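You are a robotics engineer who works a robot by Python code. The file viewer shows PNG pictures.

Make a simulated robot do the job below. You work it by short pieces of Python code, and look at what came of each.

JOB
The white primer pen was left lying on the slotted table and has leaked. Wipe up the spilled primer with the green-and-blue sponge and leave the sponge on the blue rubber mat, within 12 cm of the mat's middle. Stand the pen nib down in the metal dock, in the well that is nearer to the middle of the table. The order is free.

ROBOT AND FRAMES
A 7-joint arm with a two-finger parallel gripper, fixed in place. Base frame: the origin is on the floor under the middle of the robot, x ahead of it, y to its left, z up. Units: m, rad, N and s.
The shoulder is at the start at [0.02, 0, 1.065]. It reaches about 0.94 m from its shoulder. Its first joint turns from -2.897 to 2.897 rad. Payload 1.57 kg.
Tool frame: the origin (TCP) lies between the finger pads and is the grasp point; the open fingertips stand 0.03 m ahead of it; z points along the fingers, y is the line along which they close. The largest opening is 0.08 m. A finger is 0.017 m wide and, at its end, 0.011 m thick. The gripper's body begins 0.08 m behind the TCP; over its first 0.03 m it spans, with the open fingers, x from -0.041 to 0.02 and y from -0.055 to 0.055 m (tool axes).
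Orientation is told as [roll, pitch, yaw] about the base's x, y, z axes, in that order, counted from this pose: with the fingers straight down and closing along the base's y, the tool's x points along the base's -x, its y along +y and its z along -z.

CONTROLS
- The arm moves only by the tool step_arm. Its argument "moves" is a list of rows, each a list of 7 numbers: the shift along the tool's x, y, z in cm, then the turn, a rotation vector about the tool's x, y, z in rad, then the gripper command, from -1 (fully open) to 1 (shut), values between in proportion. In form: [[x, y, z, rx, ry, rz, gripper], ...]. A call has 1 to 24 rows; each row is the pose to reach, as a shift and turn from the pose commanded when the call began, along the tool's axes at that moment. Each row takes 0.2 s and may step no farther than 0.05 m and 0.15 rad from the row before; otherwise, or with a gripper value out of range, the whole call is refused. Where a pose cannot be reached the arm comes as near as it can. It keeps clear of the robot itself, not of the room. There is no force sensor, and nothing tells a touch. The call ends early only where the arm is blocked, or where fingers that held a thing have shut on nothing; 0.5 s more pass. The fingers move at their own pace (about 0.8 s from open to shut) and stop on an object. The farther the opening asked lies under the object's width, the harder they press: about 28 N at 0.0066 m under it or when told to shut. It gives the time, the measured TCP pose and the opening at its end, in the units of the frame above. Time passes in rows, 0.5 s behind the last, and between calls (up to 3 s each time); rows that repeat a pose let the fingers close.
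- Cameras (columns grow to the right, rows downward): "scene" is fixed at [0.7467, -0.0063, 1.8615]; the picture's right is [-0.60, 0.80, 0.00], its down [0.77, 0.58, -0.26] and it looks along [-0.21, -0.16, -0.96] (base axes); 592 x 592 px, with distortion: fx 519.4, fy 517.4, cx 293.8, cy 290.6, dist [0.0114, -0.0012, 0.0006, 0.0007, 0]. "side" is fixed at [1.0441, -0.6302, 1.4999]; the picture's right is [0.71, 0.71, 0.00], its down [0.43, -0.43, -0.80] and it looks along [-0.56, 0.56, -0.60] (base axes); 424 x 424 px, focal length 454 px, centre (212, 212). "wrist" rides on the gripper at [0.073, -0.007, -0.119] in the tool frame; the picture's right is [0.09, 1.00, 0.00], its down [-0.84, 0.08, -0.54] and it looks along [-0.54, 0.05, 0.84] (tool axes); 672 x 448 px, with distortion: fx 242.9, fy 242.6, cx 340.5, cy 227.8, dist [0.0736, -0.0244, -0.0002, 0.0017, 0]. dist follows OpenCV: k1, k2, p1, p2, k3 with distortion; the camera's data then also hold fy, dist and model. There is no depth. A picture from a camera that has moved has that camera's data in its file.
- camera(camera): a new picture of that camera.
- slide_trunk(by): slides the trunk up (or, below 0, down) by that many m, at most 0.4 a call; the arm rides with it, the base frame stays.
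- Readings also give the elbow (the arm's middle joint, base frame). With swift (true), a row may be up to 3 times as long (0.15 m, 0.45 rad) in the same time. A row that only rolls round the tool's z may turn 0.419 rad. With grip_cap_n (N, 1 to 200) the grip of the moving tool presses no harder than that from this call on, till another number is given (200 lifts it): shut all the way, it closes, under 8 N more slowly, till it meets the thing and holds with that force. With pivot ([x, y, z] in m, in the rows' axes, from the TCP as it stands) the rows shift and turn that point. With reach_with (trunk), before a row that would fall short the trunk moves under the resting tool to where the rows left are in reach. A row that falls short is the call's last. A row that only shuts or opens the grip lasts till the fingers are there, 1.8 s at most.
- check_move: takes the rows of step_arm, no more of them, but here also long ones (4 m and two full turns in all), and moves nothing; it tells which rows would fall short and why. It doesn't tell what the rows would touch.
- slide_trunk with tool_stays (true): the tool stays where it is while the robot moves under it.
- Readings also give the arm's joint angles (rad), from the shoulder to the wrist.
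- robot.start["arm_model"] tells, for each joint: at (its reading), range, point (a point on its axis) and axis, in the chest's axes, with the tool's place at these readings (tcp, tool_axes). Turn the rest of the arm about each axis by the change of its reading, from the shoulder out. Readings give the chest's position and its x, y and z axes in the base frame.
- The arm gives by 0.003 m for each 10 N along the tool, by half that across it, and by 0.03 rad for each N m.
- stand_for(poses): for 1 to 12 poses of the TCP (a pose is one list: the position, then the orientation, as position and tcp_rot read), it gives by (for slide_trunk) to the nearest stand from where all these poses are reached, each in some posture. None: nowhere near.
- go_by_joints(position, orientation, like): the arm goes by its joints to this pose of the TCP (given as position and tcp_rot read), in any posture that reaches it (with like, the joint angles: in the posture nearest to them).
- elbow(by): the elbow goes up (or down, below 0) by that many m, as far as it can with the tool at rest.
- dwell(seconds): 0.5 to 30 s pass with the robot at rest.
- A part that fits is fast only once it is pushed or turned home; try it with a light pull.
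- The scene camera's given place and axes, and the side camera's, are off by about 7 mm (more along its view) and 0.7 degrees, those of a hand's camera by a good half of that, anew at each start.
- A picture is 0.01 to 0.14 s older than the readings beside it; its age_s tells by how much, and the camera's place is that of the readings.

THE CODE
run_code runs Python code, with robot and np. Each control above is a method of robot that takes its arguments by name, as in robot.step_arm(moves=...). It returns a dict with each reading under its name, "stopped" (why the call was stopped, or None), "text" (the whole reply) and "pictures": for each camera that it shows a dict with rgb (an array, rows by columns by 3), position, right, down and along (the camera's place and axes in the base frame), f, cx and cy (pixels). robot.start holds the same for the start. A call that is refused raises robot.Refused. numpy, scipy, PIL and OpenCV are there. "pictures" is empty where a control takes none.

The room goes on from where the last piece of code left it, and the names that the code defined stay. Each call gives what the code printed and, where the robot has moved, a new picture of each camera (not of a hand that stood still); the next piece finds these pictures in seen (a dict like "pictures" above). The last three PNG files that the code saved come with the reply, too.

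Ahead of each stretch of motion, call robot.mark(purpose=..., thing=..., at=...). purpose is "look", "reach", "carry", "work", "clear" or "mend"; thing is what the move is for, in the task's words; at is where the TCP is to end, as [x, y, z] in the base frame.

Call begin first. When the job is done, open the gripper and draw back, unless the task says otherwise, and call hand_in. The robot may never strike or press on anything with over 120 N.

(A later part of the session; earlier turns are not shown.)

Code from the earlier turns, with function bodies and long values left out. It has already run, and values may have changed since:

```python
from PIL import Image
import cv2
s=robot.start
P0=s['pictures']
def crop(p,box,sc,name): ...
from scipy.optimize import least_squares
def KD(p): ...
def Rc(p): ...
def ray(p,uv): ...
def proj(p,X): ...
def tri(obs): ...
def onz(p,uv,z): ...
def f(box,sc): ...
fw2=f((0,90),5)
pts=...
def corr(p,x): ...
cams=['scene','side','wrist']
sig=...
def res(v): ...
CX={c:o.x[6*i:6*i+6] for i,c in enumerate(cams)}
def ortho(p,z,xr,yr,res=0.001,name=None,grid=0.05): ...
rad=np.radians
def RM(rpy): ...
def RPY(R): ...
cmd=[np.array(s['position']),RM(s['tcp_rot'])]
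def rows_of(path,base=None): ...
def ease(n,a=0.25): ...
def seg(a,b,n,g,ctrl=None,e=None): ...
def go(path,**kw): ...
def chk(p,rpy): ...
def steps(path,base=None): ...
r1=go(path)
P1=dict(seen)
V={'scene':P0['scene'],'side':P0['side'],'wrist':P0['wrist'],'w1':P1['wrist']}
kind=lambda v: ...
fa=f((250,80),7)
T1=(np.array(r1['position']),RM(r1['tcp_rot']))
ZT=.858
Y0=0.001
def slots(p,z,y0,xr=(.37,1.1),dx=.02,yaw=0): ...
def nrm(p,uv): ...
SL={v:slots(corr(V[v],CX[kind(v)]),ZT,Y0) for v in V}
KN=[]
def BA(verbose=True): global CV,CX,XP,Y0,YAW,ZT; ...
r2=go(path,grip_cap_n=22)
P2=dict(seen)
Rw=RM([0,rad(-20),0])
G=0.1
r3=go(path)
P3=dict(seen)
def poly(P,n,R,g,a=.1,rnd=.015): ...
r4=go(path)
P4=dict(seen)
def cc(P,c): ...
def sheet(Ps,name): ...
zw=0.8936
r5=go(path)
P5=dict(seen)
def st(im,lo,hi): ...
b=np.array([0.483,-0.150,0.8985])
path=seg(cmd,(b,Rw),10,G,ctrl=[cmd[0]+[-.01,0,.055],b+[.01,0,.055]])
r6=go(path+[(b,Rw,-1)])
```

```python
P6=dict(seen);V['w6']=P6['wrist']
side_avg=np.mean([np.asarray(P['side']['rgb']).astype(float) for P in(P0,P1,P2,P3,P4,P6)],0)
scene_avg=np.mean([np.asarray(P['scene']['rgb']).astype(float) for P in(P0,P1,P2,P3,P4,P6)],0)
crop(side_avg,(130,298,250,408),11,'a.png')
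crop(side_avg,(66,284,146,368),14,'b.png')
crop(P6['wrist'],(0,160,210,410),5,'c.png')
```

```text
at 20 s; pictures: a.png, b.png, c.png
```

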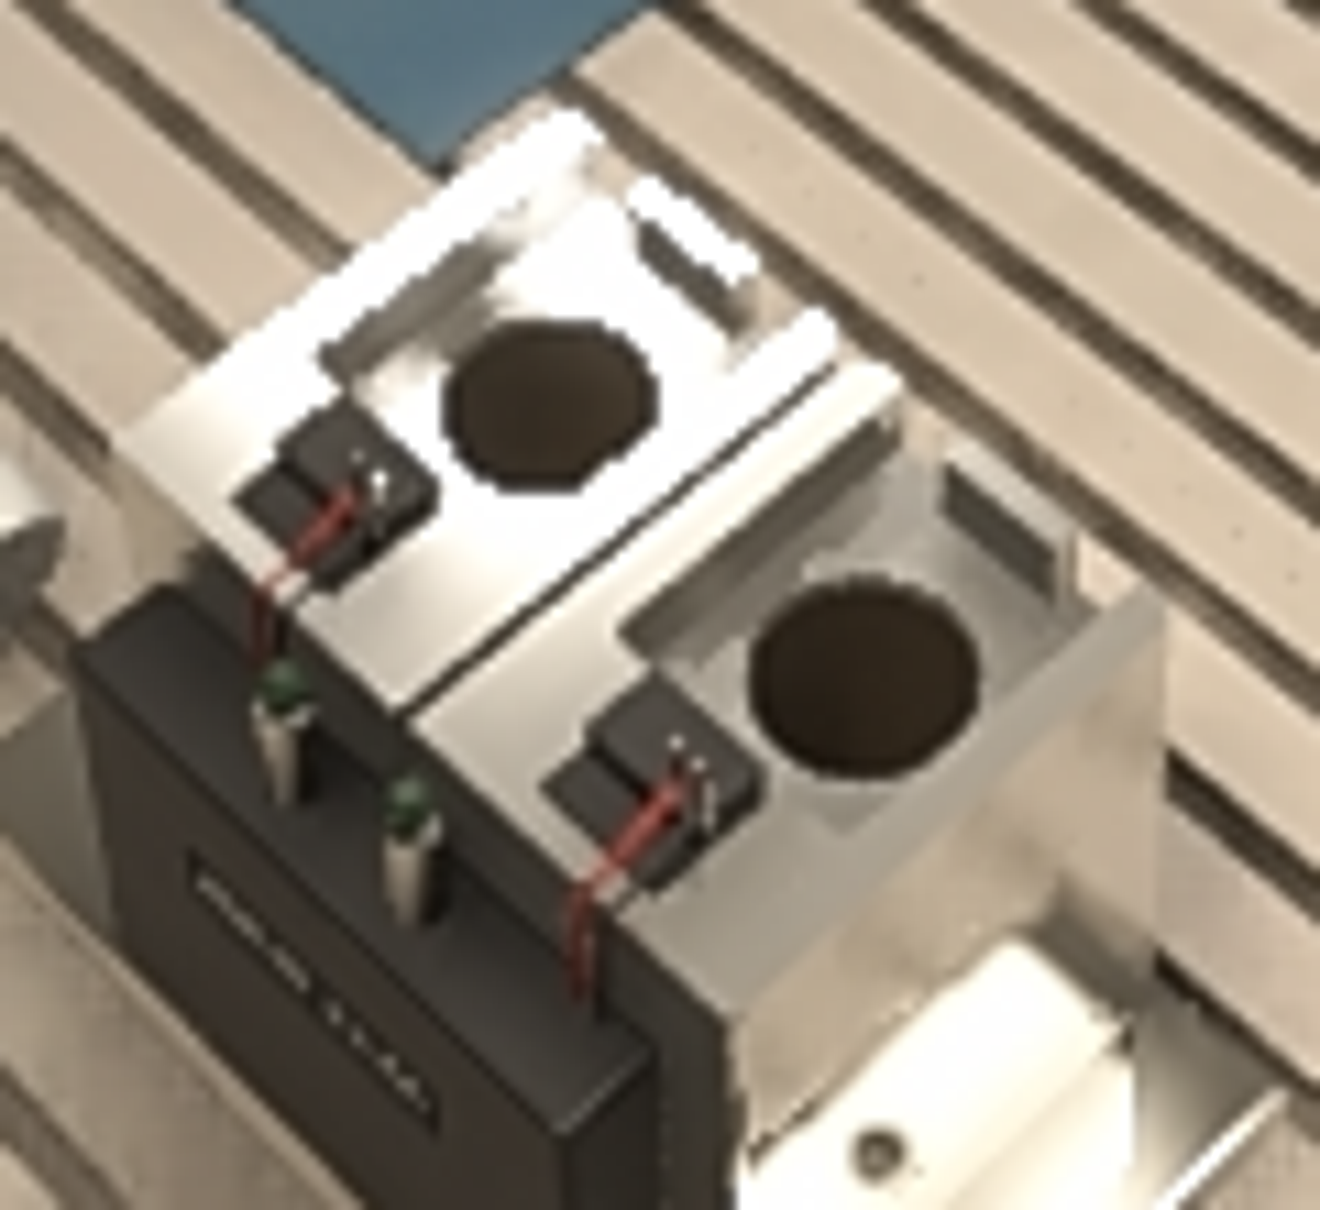

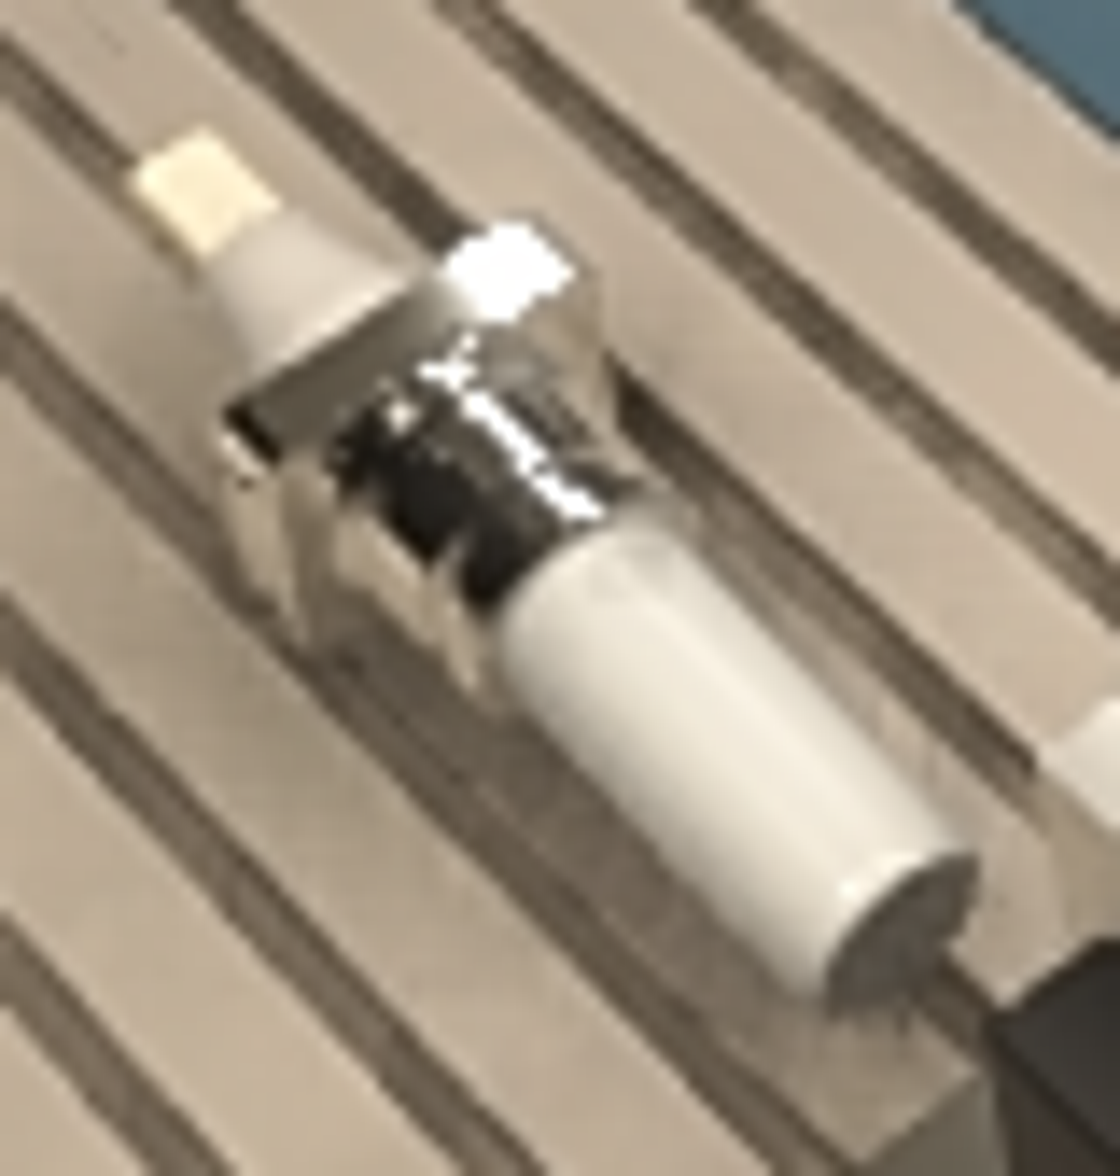

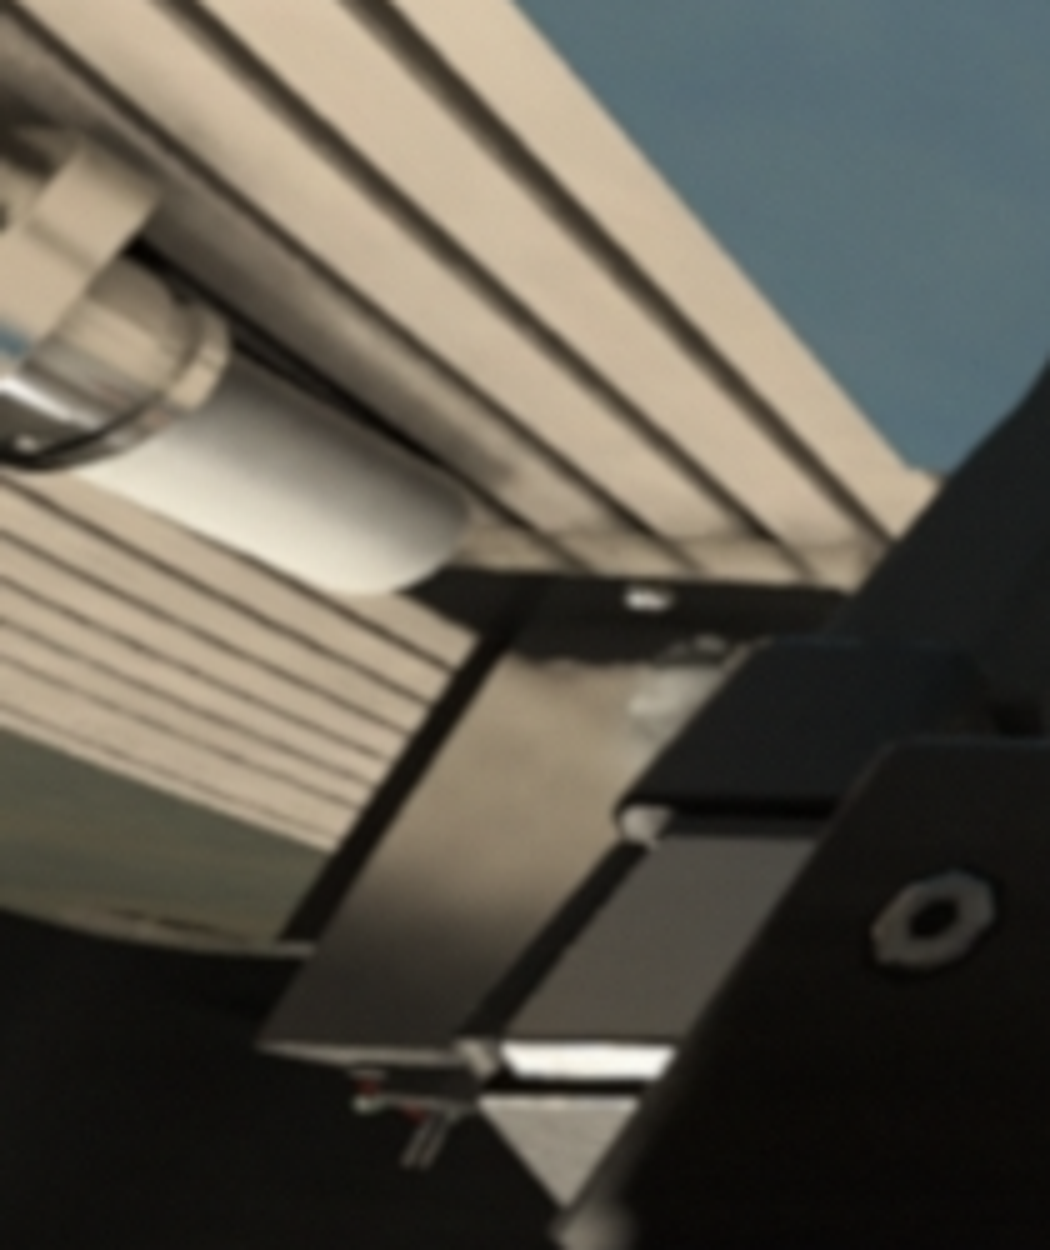

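```python
def tiles(L,name,half=15,sc=12,nc=4):
    T=[]
    for p,X in L:
        u=proj(p,X)[0]+.5;x0,y0=int(u[0])-half,int(u[1])-half
        im=np.array(Image.fromarray(np.asarray(p['rgb']).astype(np.uint8)).crop((x0,y0,x0+2*half,y0+2*half)).resize((2*half*sc,)*2,Image.BICUBIC))
        cv2.drawMarker(im,(int((u[0]-x0)*sc),int((u[1]-y0)*sc)),(255,0,0),0,9,1);T.append(im);print((x0,y0),u)
    while len(T)%nc:T.append(T[0]*0)
    Image.fromarray(np.vstack([np.hstack(T[i:i+nc]) for i in range(0,len(T),nc)])).save(name)
tiles([(cc(P4,'wrist'),XP['m3']),(cc(P5,'wrist'),XP['m4']),(cc(P6,'wrist'),XP['m4']),(cc(P6,'wrist'),XP['p1']),(cc(P6,'wrist'),XP['p3']),(cc(P6,'wrist'),XP['p4'])],'a.png',nc=3)
crop(P5['wrist'],(0,100,230,400),4.5,'b.png')
crop(scene_avg,(160,190,240,270),14,'c.png')
```

```text
(403, 73) [418.5538  88.0985]
(56, 18) [71.6851 33.0937]
(166, 238) [181.4066 253.1737]
(599, 182) [614.9308 197.7152]
(591, 239) [606.0394 254.7758]
(529, 237) [544.5467 252.9464]
at 20 s; pictures: a.png, b.png, c.png
```

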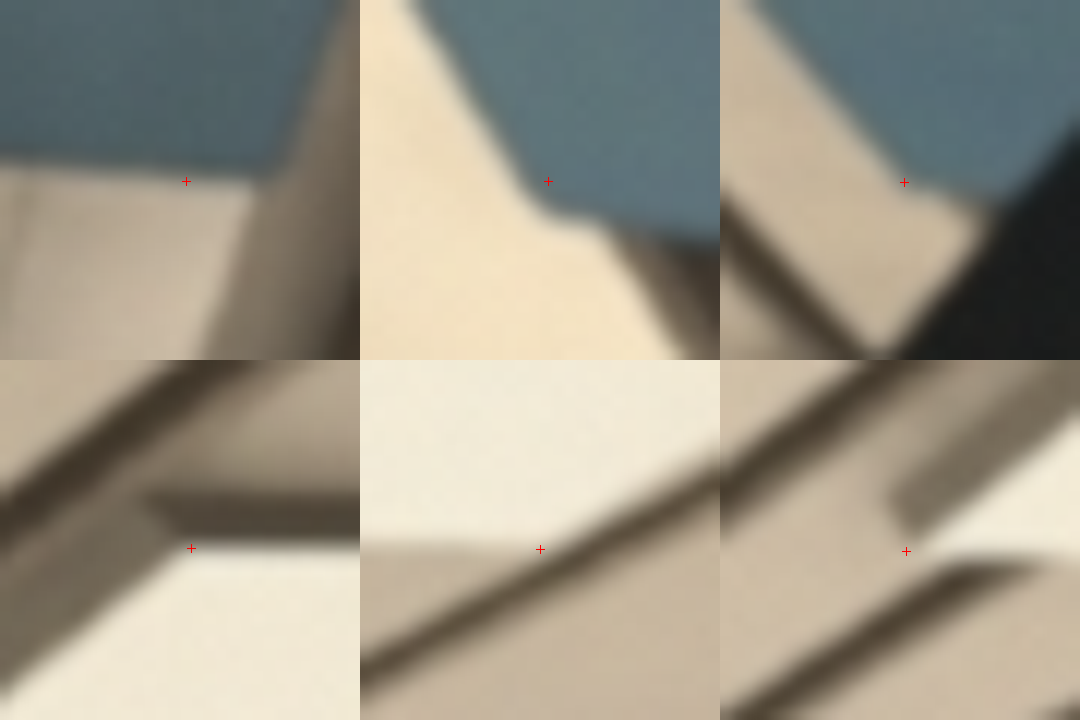

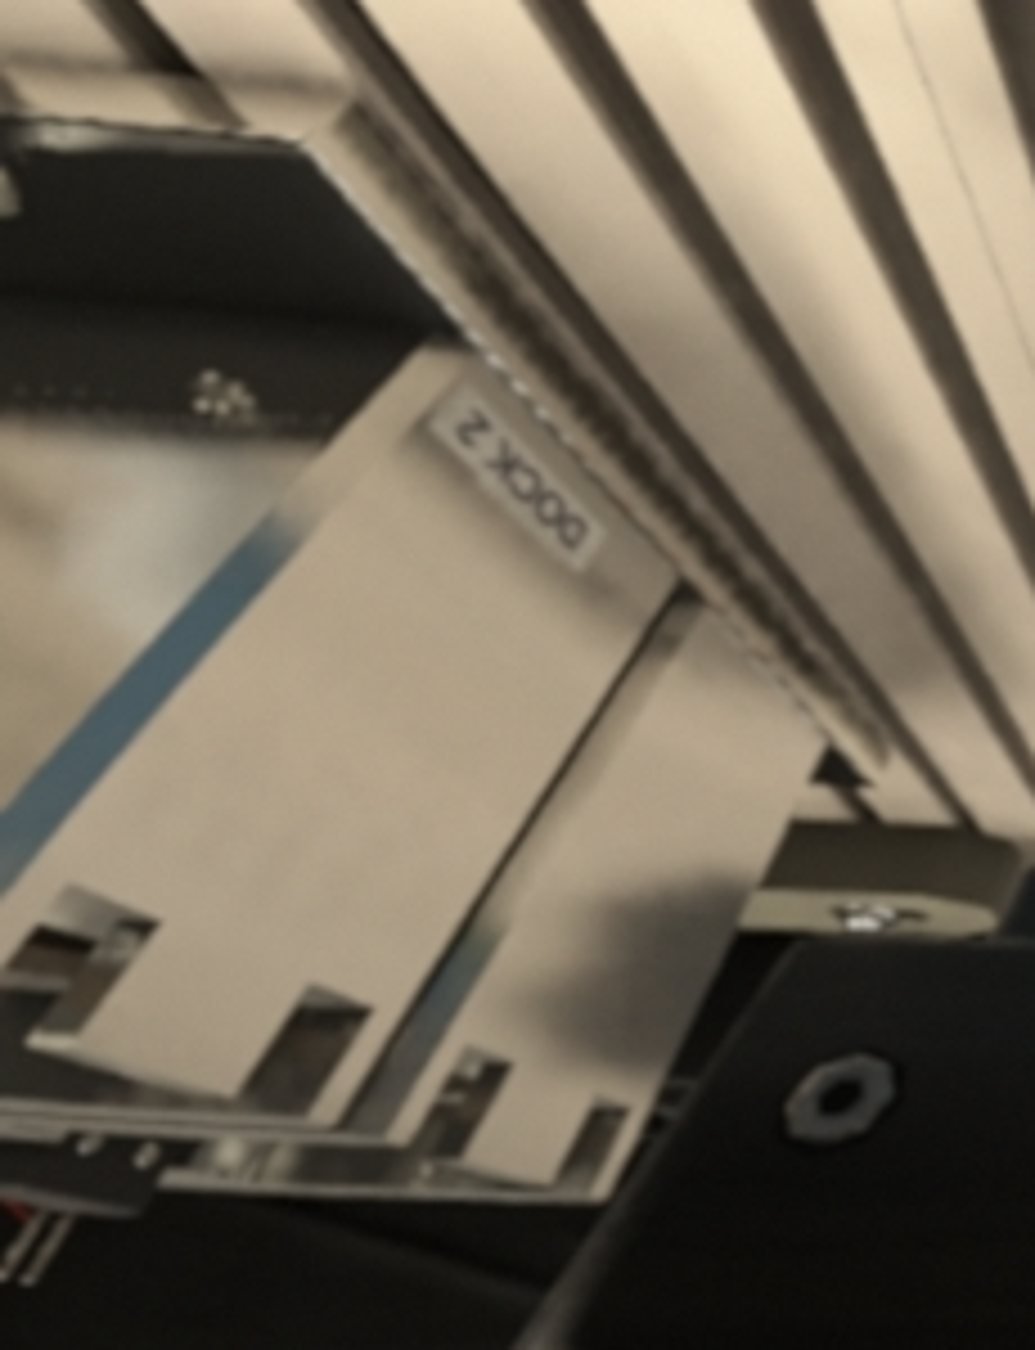

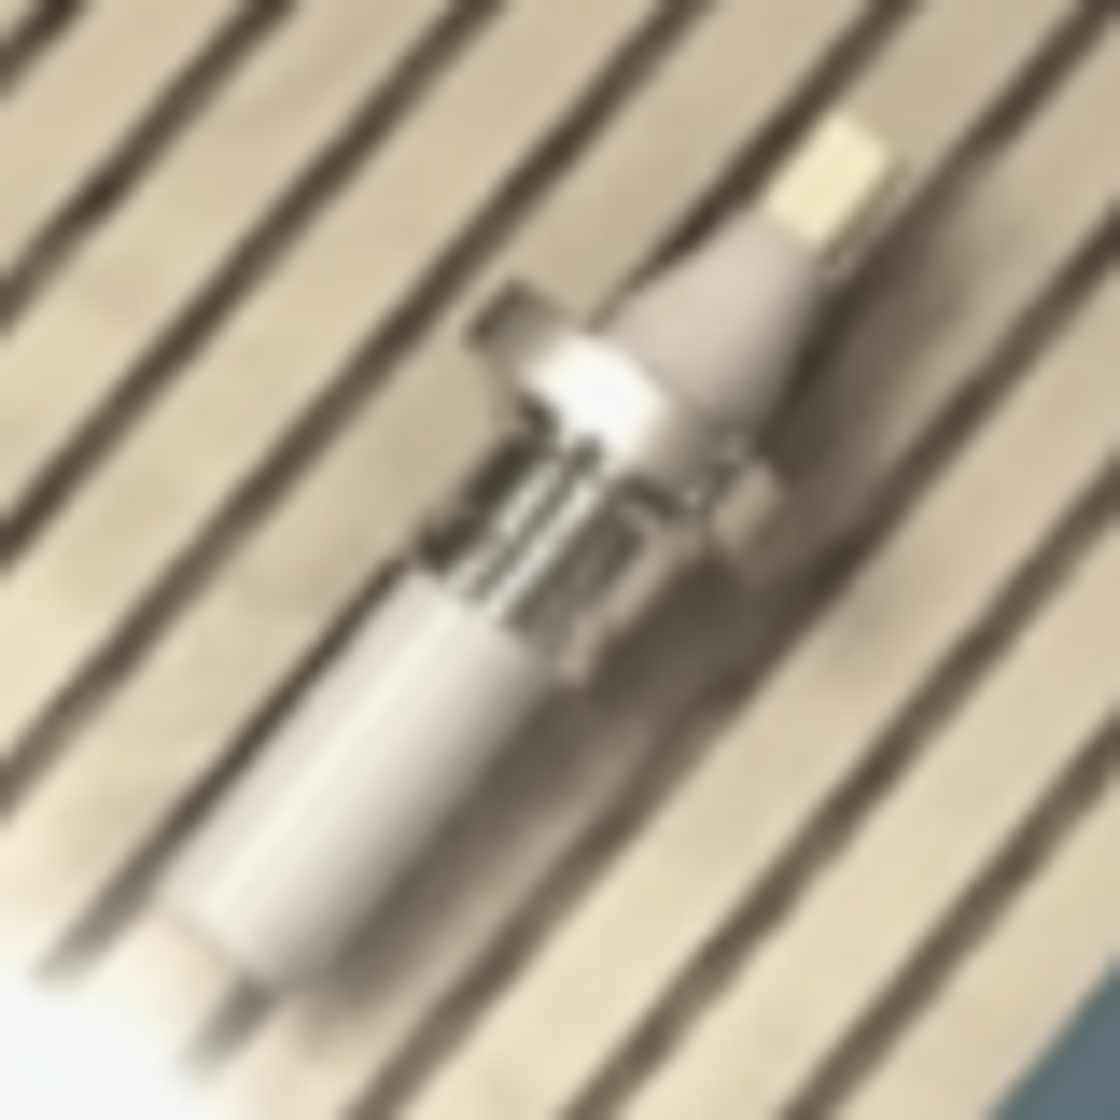

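```python
t=lambda x0,y0,x,y:np.array([x0+(x%360)/12,y0+(y%360)/12])
pts['m3']['w4']=t(403,73,272,180);pts['m4']['w5']=t(56,18,541,214);pts['m4']['w6']=t(166,238,906,190)
pts['p1']['w6']=t(599,182,187,546);pts['p3']['w6']=t(591,239,556,546);pts['p4']['w6']=t(529,237,912,553)
fD=f((130,298),11);f5=f((0,100),4.5);f6=f((0,160),5)
pts['dA']=dict(side=fD(108,440),w6=f6(258,1046),wrist=fw2(98,787))   # near block, -x -y top
pts['dB']=dict(side=fD(1168,602),w5=f5(607,1198),wrist=fw2(466,1031)) # far block, +x +y top
pts['dC']=dict(side=fD(872,360),w5=f5(405,1146))  # far block, -x +y top
pts['dD']=dict(side=fD(900,445),w5=f5(467,1046))  # pocket floor, -x +y
for v in V: SL[v]=slots(corr(V[v],CX[kind(v)]),ZT,Y0,dx=.02 if v in P0 else .012)
print({v:len(a) for v,a in SL.items()})
import inspect
VS=np.r_[[.0012]*3,[.003]*3];TIPS=np.array([1.5,10.])
def BA(verbose=True):
    global CX,CV,XP,ZT,Y0,YAW,DV
    names=[k for k in pts if k not in('tail','nib') and len(pts[k])>1];wv=[v for v in V if kind(v)=='wrist']
    X0=np.array([tri([(corr(V[c],CX[kind(c)]),uv-.5) for c,uv in pts[k].items()])[0] for k in names])
    N={v:nrm(V[v],SL[v][:,1:3]) for v in SL if len(SL[v])};n0=22+6*len(wv)
    def cv(v):
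        C={c:corr(V[c],v[6*i:6*i+6]) for i,c in enumerate(cams[:2])}
        for j,c in enumerate(wv): C[c]=corr(V[c],v[12:18]+v[22+6*j:28+6*j])
        return C
    def res(v):
        C=cv(v);X=v[n0:].reshape(-1,3);z,y0,yaw,pit=v[18:22];r=[]
        for i,c in enumerate(cams): r.append(v[6*i:6*i+6]/sig[c])
        r.append((v[22:n0].reshape(-1,6)/VS).ravel());r.append([(pit-.025)/3e-5])
        for k,x in zip(names,X):
            for c,uv in pts[k].items(): r.append((proj(C[c],x)[0]-(uv-.5))/(0.5 if k[0] in 'mpwd' else 1.5))
            if k[0]=='m': r.append([(x[2]-z-.002)/.001,(x[2]-X[0,2])/1e-4])
        for c in N:
            d=N[c]@Rc(C[c]).T;Q=C[c]['position']+d*((z-C[c]['position'][2])/d[:,2])[:,None]
            r.append((Q[:,1]-y0-pit*SL[c][:,0]-yaw*(Q[:,0]-.6))*SL[c][:,3]/.6)
        Wm=corr(P1['wrist'],v[12:18])
        for sy,uv in((-1,fa(203,668)),(1,fa(1085,750))):
            r.append((proj(Wm,T1[0]+T1[1]@[.008,sy*.04,.03])[0]-(uv-.5))/TIPS)
        for c,x,uv,sg in KN: r.append((proj(C[c],x)[0]-(uv-.5))/sg)
        return np.concatenate(r)
    o=least_squares(res,np.r_[np.concatenate([CX[c] for c in cams]),ZT,Y0,0,.025,np.zeros(6*len(wv)),X0.ravel()],loss='soft_l1',f_scale=1.5,x_scale=1e-3)
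    v=o.x;CX={c:v[6*i:6*i+6] for i,c in enumerate(cams)};CV=cv(v);XP=dict(zip(names,v[n0:].reshape(-1,3)));ZT,Y0,YAW=v[18:21]
    sd=np.sqrt(np.diag(np.linalg.inv(o.jac.T@o.jac)))
    print('cost',o.cost,len(o.fun));print(v[:18].reshape(3,6));print('table',v[18:22]*1000,sd[18:22]*1000)
    for j,c in enumerate(wv): print(c,'dpos',1000*Rc(V[c])@v[22+6*j:25+6*j],'drot',Rc(V[c])@v[25+6*j:28+6*j])
    if verbose:
        for i,k in enumerate(names): print(k,XP[k],sd[n0+3*i:n0+3*i+3],{c:np.round(proj(CV[c],XP[k])[0]-uv+.5,1).tolist() for c,uv in pts[k].items()})
BA()
sd_=dict(CV['side'],rgb=side_avg)
Image.fromarray(np.hstack([ortho(sd_,z,(.66,.82),(-.44,-.31),.0002,None,.02) for z in(XP['dD'][2],XP['dB'][2])])).save('a.png')
fp=f((66,284),14);fq=f((160,190),14)
for k,a_,b_ in[('nibtop-',(128,180),(843,113)),('nibtop+',(208,124),(892,157)),('nibb-',(203,258),(765,205)),('nibb+',(280,203),(818,246)),('col--',(220,412),(512,280)),('col+-',(272,463),(465,335)),('col-+',(525,218),(738,440)),('col++',(578,270),(688,510))]:
    print(k,*tri([(CV['side'],fp(*a_)-.5),(CV['scene'],fq(*b_)-.5)]))
```

```text
{'scene': 562, 'side': 350, 'wrist': 227, 'w1': 172, 'w2': 106, 'w3': 222, 'w4': 234, 'w5': 234, 'w6': 227}
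cost 80.14333551476659 2535
[[-0.0024  0.0018  0.0045 -0.0081 -0.0068 -0.0004]
 [ 0.0028  0.0016  0.0089 -0.0032  0.0031  0.0041]
 [-0.0013  0.0038  0.004  -0.0004  0.0061  0.0021]]
table [859.0127   3.0138  -0.9629  25.0054] [2.3003 0.8116 2.4647 0.0279]
wrist dpos [ 0.4069  0.8171 -0.0314] drot [ 0.0008 -0.0017  0.0009]
w1 dpos [-0.7099  0.4506  0.2807] drot [ 0.001   0.0023 -0.0035]
w2 dpos [-0.005  -0.4353  0.3222] drot [0.0007 0.0016 0.    ]
w3 dpos [-0.0003  0.3513 -0.3432] drot [-0.0025  0.0007  0.0015]
w4 dpos [ 0.8149 -2.1662 -0.5421] drot [0.0007 0.0002 0.0021]
w5 dpos [-0.764   0.1475  0.0319] drot [0.0006 0.0004 0.0009]
w6 dpos [-0.02   -0.0186  0.702 ] drot [ 0.0002  0.001  -0.0006]
m1 [ 0.3707 -0.2985  0.8615] [0.0015 0.0012 0.0023] {'scene': [0.0, 0.2], 'side': [-0.2, 0.1], 'wrist': [0.1, -0.1]}
m2 [ 0.3717 -0.0006  0.8615] [0.0012 0.0012 0.0023] {'scene': [-0.1, -0.2], 'side': [-0.1, 0.1], 'wrist': [0.2, 0.1]}
m3 [ 0.6099 -0.001   0.8614] [0.0012 0.0009 0.0023] {'scene': [0.1, 0.1], 'side': [-0.2, -0.3], 'w4': [-0.1, 0.0]}
m4 [ 0.6095 -0.3004  0.8615] [0.0013 0.001  0.0023] {'scene': [-0.7, -0.5], 'side': [-0.6, -0.2], 'wrist': [-0.1, 0.6], 'w5': [0.2, -0.1], 'w6': [-0.1, -0.3]}
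p1 [0.4883 0.0319 0.8637] [0.0011 0.001  0.0024] {'scene': [-0.3, -0.1], 'side': [0.1, 0.1], 'wrist': [0.1, 0.0], 'w6': [0.1, -0.0]}
p2 [0.4828 0.0804 0.8648] [0.0012 0.0011 0.0027] {'scene': [0.2, 0.3], 'side': [-0.4, 0.0], 'wrist': [-0.1, 0.1]}
p3 [0.552  0.088  0.8646] [0.0011 0.0009 0.0024] {'scene': [0.2, 0.1], 'side': [0.3, -0.0], 'wrist': [0.4, -0.0], 'w1': [0.2, 0.0], 'w6': [-0.3, 0.0]}
p4 [0.5574 0.0382 0.8643] [0.0011 0.0009 0.0024] {'scene': [-0.1, -0.5], 'side': [0.0, 0.1], 'wrist': [-0.2, -0.0], 'w1': [-0.1, 0.1], 'w6': [0.1, 0.0]}
s1 [0.6896 0.0524 0.8885] [0.0014 0.0018 0.0036] {'scene': [0.6, 0.3], 'side': [0.2, -0.9], 'wrist': [-0.1, -0.1], 'w1': [-0.2, -0.4]}
s2 [0.7208 0.1392 0.8906] [0.0017 0.0024 0.0034] {'scene': [1.1, -0.8], 'side': [-0.7, 0.3], 'wrist': [0.6, 1.5], 'w1': [-0.6, -0.3]}
s3 [0.7807 0.1172 0.8901] [0.0017 0.0021 0.0032] {'scene': [-0.4, 0.0], 'side': [0.1, 0.1], 'wrist': [0.1, 0.3], 'w1': [0.3, 0.0]}
s4 [0.7486 0.0301 0.8896] [0.0015 0.0016 0.0035] {'scene': [0.3, 0.7], 'side': [0.3, -0.6], 'wrist': [-0.3, 0.0], 'w1': [0.1, -0.4]}
tc [0.3266 0.1589 0.8599] [0.0021 0.0022 0.0054] {'scene': [0.3, -0.9], 'side': [-0.0, 0.5], 'wrist': [0.2, 0.5]}
w1 [ 0.7076 -0.3568  0.9416] [0.0016 0.0011 0.0026] {'scene': [-0.0, 0.1], 'side': [-0.1, -0.0]}
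w2 [ 0.7677 -0.3571  0.9416] [0.0016 0.0012 0.0026] {'scene': [-0.0, 0.2], 'side': [-0.2, -0.0]}
dA [ 0.6794 -0.4073  0.9552] [0.0016 0.0011 0.0023] {'side': [0.4, -0.2], 'w6': [0.2, -0.4], 'wrist': [-2.0, 0.2]}
dB [ 0.7945 -0.3291  0.9551] [0.0015 0.0011 0.0023] {'side': [-0.1, 0.3], 'w5': [-0.0, 0.3], 'wrist': [0.4, -0.8]}
dC [ 0.7432 -0.3266  0.9557] [0.0015 0.0011 0.0023] {'side': [2.0, -0.1], 'w5': [-0.2, -0.1]}
dD [ 0.7466 -0.3286  0.9425] [0.0015 0.0011 0.0023] {'side': [0.2, -0.0], 'w5': [-0.1, -0.0]}
nibtop- [ 0.4805 -0.4059  0.8858] [[0.0, 0.0], [-0.0, -0.0]]
nibtop+ [ 0.4825 -0.3947  0.8889] [[0.1, 0.0], [-0.0, -0.1]]
nibb- [ 0.4984 -0.4061  0.8854] [[0.1, 0.0], [-0.0, -0.1]]
nibb+ [ 0.4993 -0.3951  0.8875] [[0.1, 0.0], [-0.0, -0.1]]
col-- [ 0.5322 -0.4224  0.8982] [[0.1, 0.0], [-0.0, -0.1]]
col+- [ 0.5429 -0.4223  0.8979] [[0.0, 0.0], [-0.0, -0.0]]
col-+ [ 0.5328 -0.38    0.8995] [[-0.3, -0.1], [0.0, 0.3]]
col++ [ 0.5446 -0.3797  0.8988] [[0.1, 0.0], [-0.0, -0.1]]
at 20 s; pictures: a.png
```

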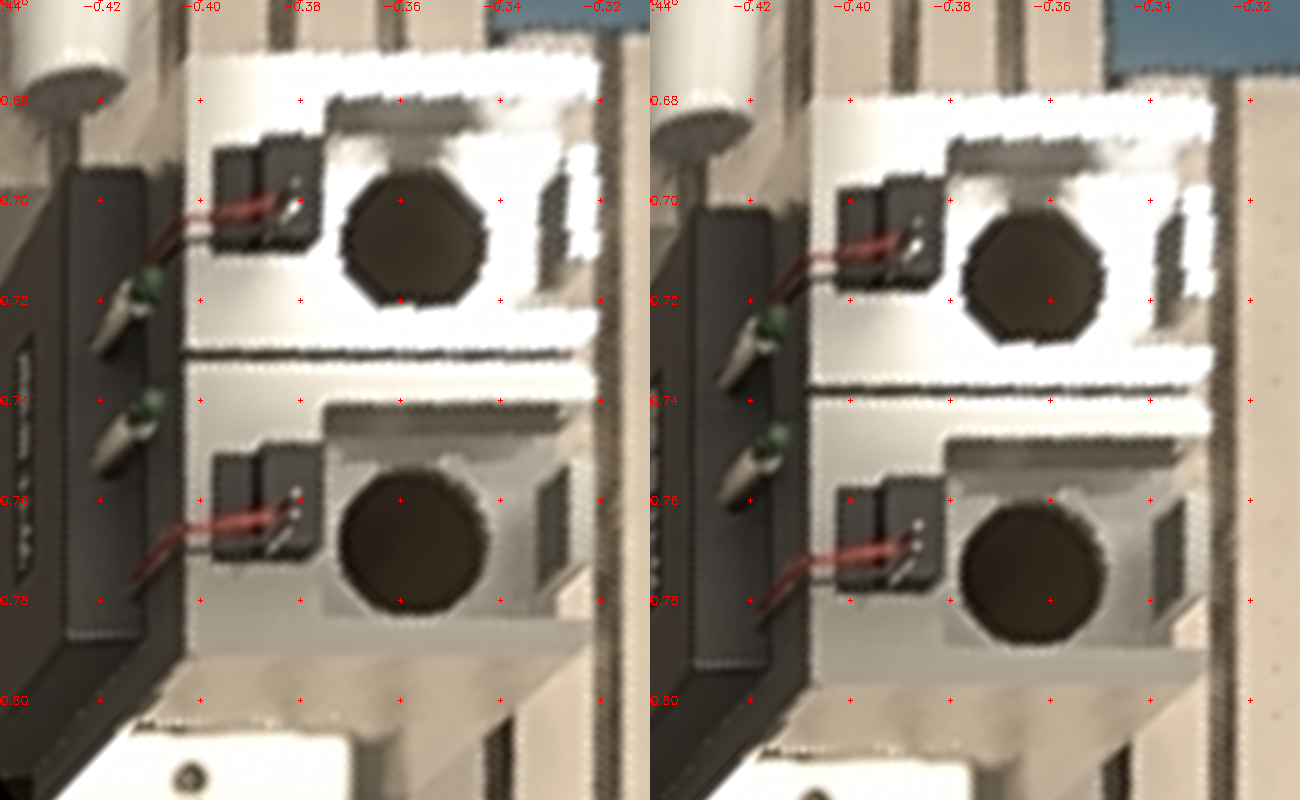

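```python
Rp=RM([0,rad(-5),0]);pp=np.array([0.578,-0.400,0.958])
up=cmd[0]+[-.008,0,.045]
path=poly([cmd[0],cmd[0]+[-.012,0,.075],[.565,-.385,.975],pp],13,Rw,-1,a=.25,rnd=.04)
pr=seg(cmd,(pp,Rp),13,-1,e=np.clip((ease(13)-.12)/.88,0,1))
path=[(p[0],q[1],-1 if i<6 else -.4) for i,(p,q) in enumerate(zip(path,pr))]
print(np.array([p[0] for p in path]),steps(path));print(robot.check_move(moves=rows_of(path))['text'])
robot.mark(purpose='reach',thing='white primer pen',at=[.59,-.40,.894])
r7=go(path,grip_cap_n=200)
```

```text
[[ 0.4822 -0.15    0.9038]
 [ 0.4796 -0.15    0.9196]
 [ 0.4757 -0.1508  0.9459]
 [ 0.4795 -0.1705  0.9715]
 [ 0.492  -0.2026  0.9738]
 [ 0.5049 -0.2348  0.974 ]
 [ 0.5178 -0.267   0.9742]
 [ 0.5307 -0.2991  0.9745]
 [ 0.5435 -0.3313  0.9747]
 [ 0.5564 -0.3635  0.9749]
 [ 0.5674 -0.387   0.9711]
 [ 0.5753 -0.3969  0.9615]
 [ 0.578  -0.4     0.958 ]] (np.float64(0.03466055149282093), 0.030452684693888274)
every row is in reach
t: 23.4
position: [0.5792, -0.3993, 0.9568]
tcp_rot: [0.003, -0.092, 0.004]
gripper_width: 0.0555
joint angles: [0.639, 1.0, 0.002, 0.813, 0.058, 1.255, -0.656]
elbow: [0.2773, -0.1901, 1.2309]
joints allow a turn about the tool's z of: [3.84, -2.618]
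trunk travel left (down, up): [-0.08, 0.035]
chest position: [-0.0002, -0.0004, 1.066]
chest axes: [[1.0, 0.0, 0.0], [0.0, 1.0, 0.0], [0.0, 0.0, 1.0]]
err mm [ 1.2  0.7 -1.2] rot [ 0.003  -0.0047  0.0043]
at 23 s; pictures: scene, wrist, side
```

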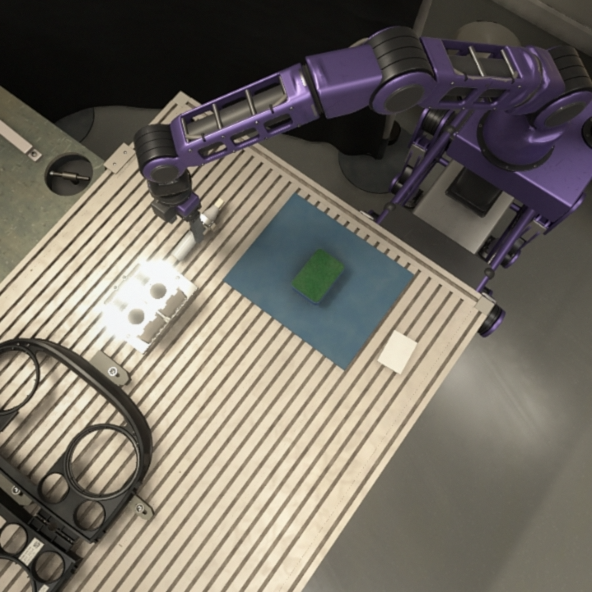

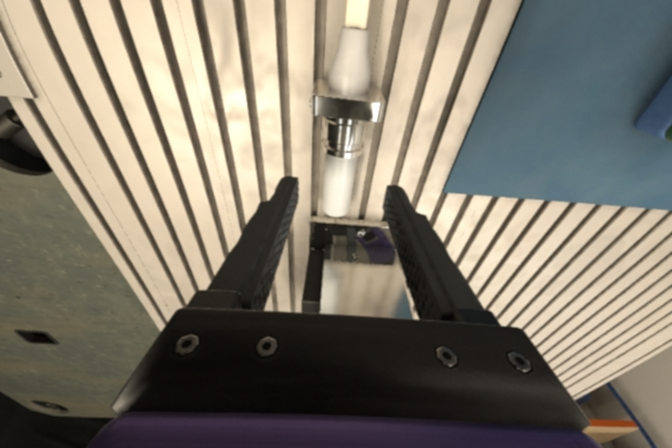

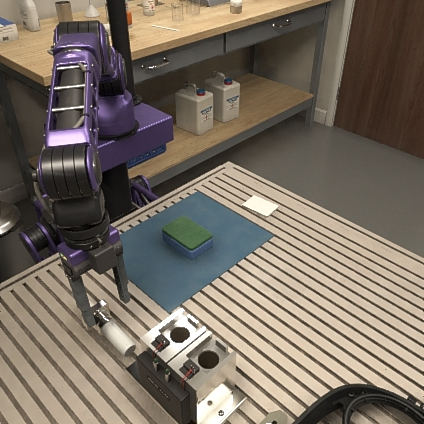

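```python
P7=dict(seen);V['w7']=P7['wrist']
def toolpose(pw):
    # tool pose that belongs to a wrist picture
    R=Rc(pw)@RCT.T;return np.array(pw['position'])-R@PCT,R
Rt=RM(s['tcp_rot']);RCT=Rt.T@Rc(P0['wrist']);PCT=Rt.T@(P0['wrist']['position']-np.array(s['position']));print(PCT,RCT.T)
for r,P in((r1,P1),(r2,P2),(r3,P3),(r4,P4),(r5,P5),(r6,P6),(r7,P7)):
    p,R=toolpose(P['wrist']);print(1000*(p-r['position']),RPY(R)-r['tcp_rot'])
def over(p,box,sc,lines,name=None,col=(255,0,0)):
    im=np.array(Image.fromarray(np.asarray(p['rgb']).astype(np.uint8)).crop(box).resize((int((box[2]-box[0])*sc),int((box[3]-box[1])*sc)),Image.BICUBIC))
    for L in lines:
        u=(proj(p,L)+.5-box[:2])*sc
        if len(u)==1: cv2.drawMarker(im,tuple(map(int,u[0])),col,0,9,1)
        else: cv2.polylines(im,[np.round(u*16).astype(np.int32)],False,col,1,cv2.LINE_AA,4)
    if name:Image.fromarray(im).save(name)
    return im
def tips(T,w):
    return [T[0]+np.array([[x,sy*(w/2+y),.03] for x,y in((.0085,0),(.0085,.011),(-.0085,.011),(-.0085,0),(.0085,0))])@T[1].T for sy in(-1,1)]
T7=toolpose(P7['wrist'])
over(cc(P7,'wrist'),(270,0,460,240),5,tips(T7,.0555)+[XP['m4']],'a.png')
over(cc(P7,'side'),(60,260,150,360),11,tips(T7,.0555),'b.png')
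over(cc(P7,'scene'),(160,190,240,270),12,tips(T7,.0555),'c.png');
```

```text
[ 0.0723 -0.0075 -0.1195] [[ 0.0926  0.9957  0.0002]
 [-0.8369  0.0779 -0.5418]
 [-0.5395  0.05    0.8405]]
[-1.2765 -1.2004 -0.812 ] [ 0.0013  0.     -0.0002]
[-2.069   0.1282 -1.0766] [ 0.0002 -0.0006  0.0022]
[-1.5098 -1.1671 -0.0773] [0.0002 0.002  0.0007]
[-1.9996  2.5202 -0.2193] [-0.0005  0.0006 -0.0008]
[ 0.4017  0.1864 -2.3819] [ 0.0012 -0.0025 -0.002 ]
[-0.4442  0.7003 -1.5804] [ 0.004   0.0007 -0.0003]
[-0.9365  0.2977 -0.6265] [-0.0013 -0.0017 -0.0025]
at 23 s; pictures: a.png, b.png, c.png
```

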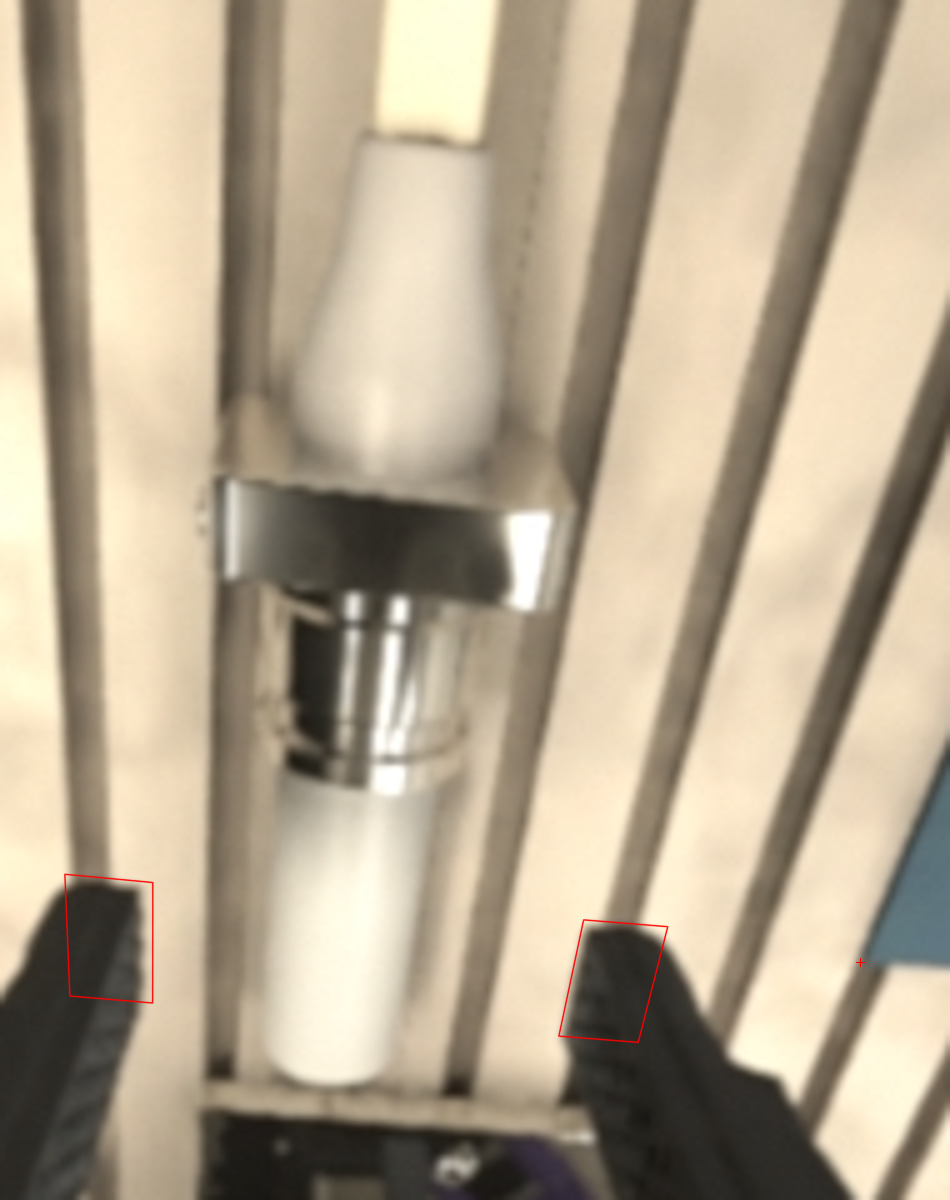

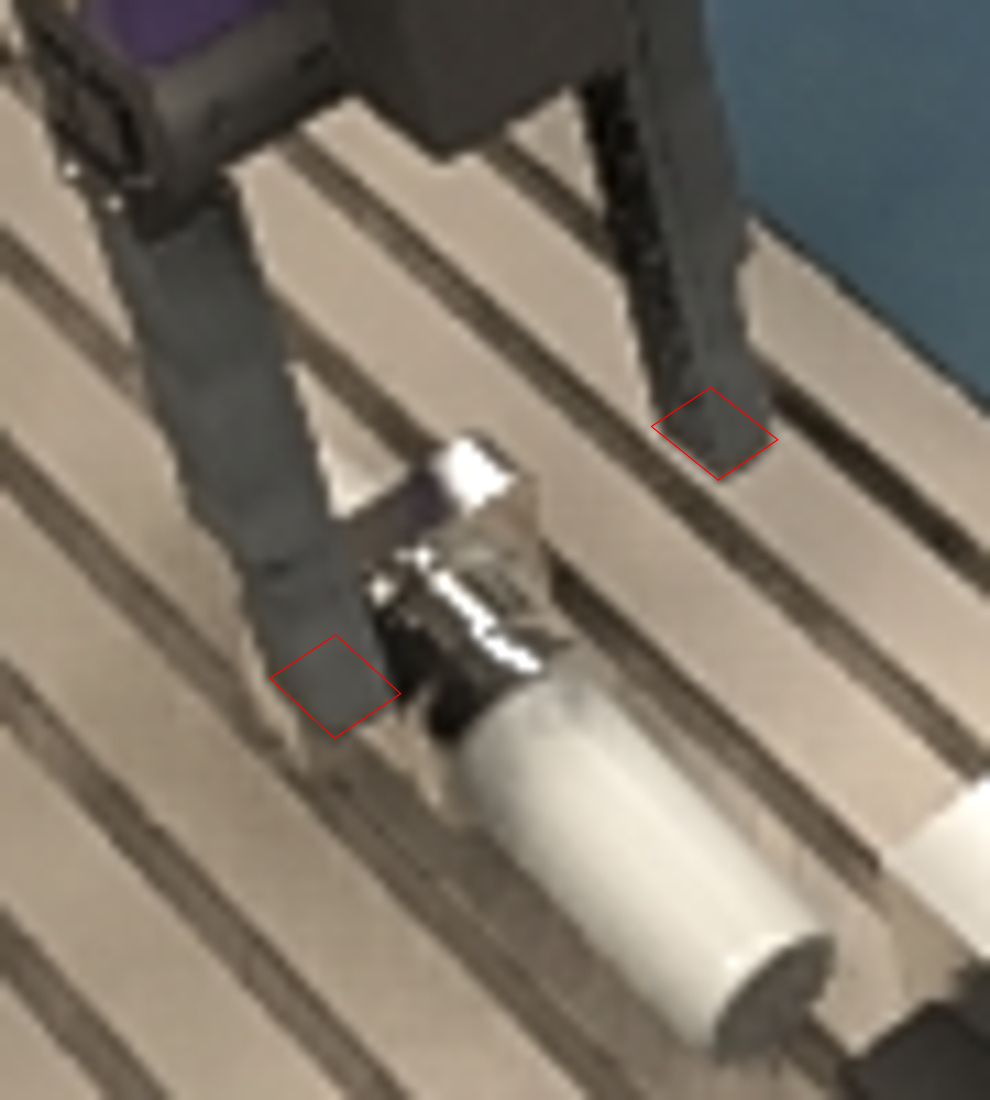

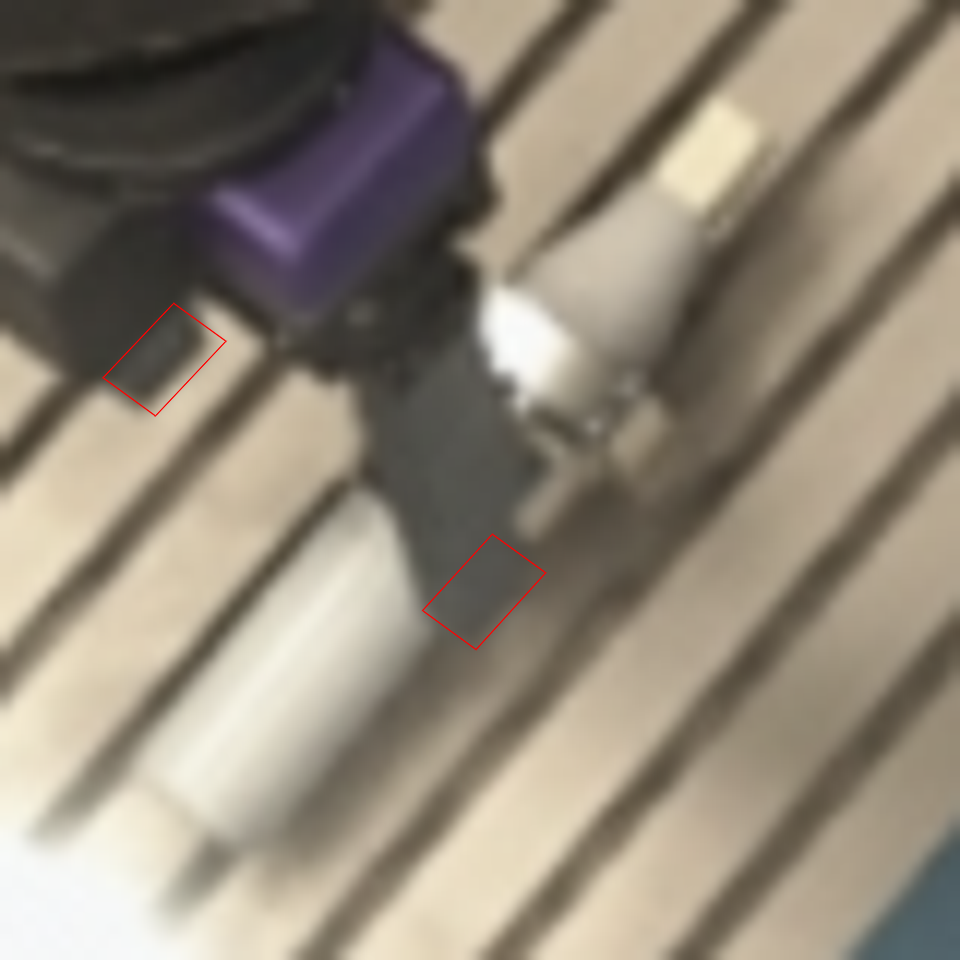

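```python
f7=f((270,0),5)
pts['m4']['w7']=f7(864,963);SL['w7']=slots(cc(P7,'wrist'),ZT,Y0,dx=.012)
BA(False);print(XP['w2'],XP['dB'])
sil=[('side',fp(680,535)),('side',fp(955,830)),('side',fp(520,710)),('side',fp(800,985)),('scene',fq(405,575)),('scene',fq(165,880)),('scene',fq(545,680)),('scene',fq(305,975)),
('w7',f7(277,800)),('w7',f7(265,1040)),('w7',f7(437,800)),('w7',f7(395,1045)),('w6',f6(240,355)),('w6',f6(450,480)),('w6',f6(90,478)),('w6',f6(320,588))]
cen=[('w7',f7(425,152)),('w7',f7(398,392)),('w7',f7(442,10)),('side',fp(243,250)),('scene',fq(797,240))]
def axd(v): return np.array([.532,v[0],v[1]]),np.array([1,v[2],v[3]])/np.linalg.norm([1,v[2],v[3]])
def dist(c,uv,A,d):
    o_,r=ray(c,uv-.5);n=np.cross(r,d);return (o_-A)@n/np.linalg.norm(n)
def res(v):
    A,d=axd(v);return 1000*np.array([abs(dist(CV[c],uv,A,d))-v[4] for c,uv in sil]+[dist(CV[c],uv,A,d) for c,uv in cen])
o2=least_squares(res,[-.401,.879,0,-.05,.013]);print(o2.x,o2.fun)
A,d=axd(o2.x)
def penlines(A,d,yv,w=.045,h=.039):
    yv=yv-d*(yv@d);yv/=np.linalg.norm(yv);zv=np.cross(d,yv);L=[];th=np.linspace(0,2*np.pi,33)
    for s_,r in((-.033,.008),(0,.013),(.042,.016),(.101,.013)):
        L.append(A+d*s_+r*(np.outer(np.cos(th),yv)+np.outer(np.sin(th),zv)))
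    for s_,a,b in((-.051,.0055,.0055),(0,w/2,h/2),(.012,w/2,h/2)):
        L.append(np.array([A+d*s_+i*a*yv+j*b*zv for i,j in((1,1),(1,-1),(-1,-1),(-1,1),(1,1))]))
    return L
L=penlines(A,d,np.array([0,1.,0]))
over(CV['w7'],(270,0,460,240),5,L,'a.png');over(CV['side'],(66,284,146,368),12,L,'b.png');over(CV['w6'],(0,160,130,300),7,L,'c.png');
```

```text
cost 85.92023250029453 2899
[[-0.0023  0.0018  0.0044 -0.0081 -0.0067 -0.0002]
 [ 0.0028  0.0013  0.0089 -0.0032  0.0032  0.0042]
 [-0.0014  0.0041  0.0039 -0.0003  0.0063  0.0022]]
table [859.313    3.1176  -1.2113  25.0008] [2.1911 0.7874 2.1588 0.0266]
wrist dpos [0.3421 0.9451 0.0006] drot [ 0.0006 -0.0019  0.0007]
w1 dpos [-0.7094  0.4388  0.3123] drot [ 0.001   0.0021 -0.0037]
w2 dpos [-0.0064 -0.4615  0.3654] drot [ 0.0008  0.0014 -0.0002]
w3 dpos [-0.0005  0.4567 -0.3192] drot [-0.0026  0.0005  0.0013]
w4 dpos [ 0.7834 -2.0481 -0.5185] drot [0.0005 0.     0.0019]
w5 dpos [-0.9152  0.2915  0.0543] drot [0.0004 0.0002 0.0007]
w6 dpos [-0.0703  0.1537  0.7234] drot [-0.      0.0008 -0.0008]
w7 dpos [ 0.2718 -0.5375 -0.2018] drot [0.0015 0.0011 0.0012]
[ 0.7676 -0.357   0.9418] [ 0.7944 -0.329   0.9554]
[-0.4003  0.8796 -0.0019 -0.0678  0.0126] [ 0.7258 -0.4529  1.0289 -0.6869  0.3218 -0.6673 -0.8673 -0.9308  0.0936 -0.3274  0.6696 -0.0241  0.3717  0.4685 -0.0054  0.2821 -0.1112  0.0484 -0.2932
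  0.1621 -0.0966]
at 23 s; pictures: a.png, b.png, c.png
```

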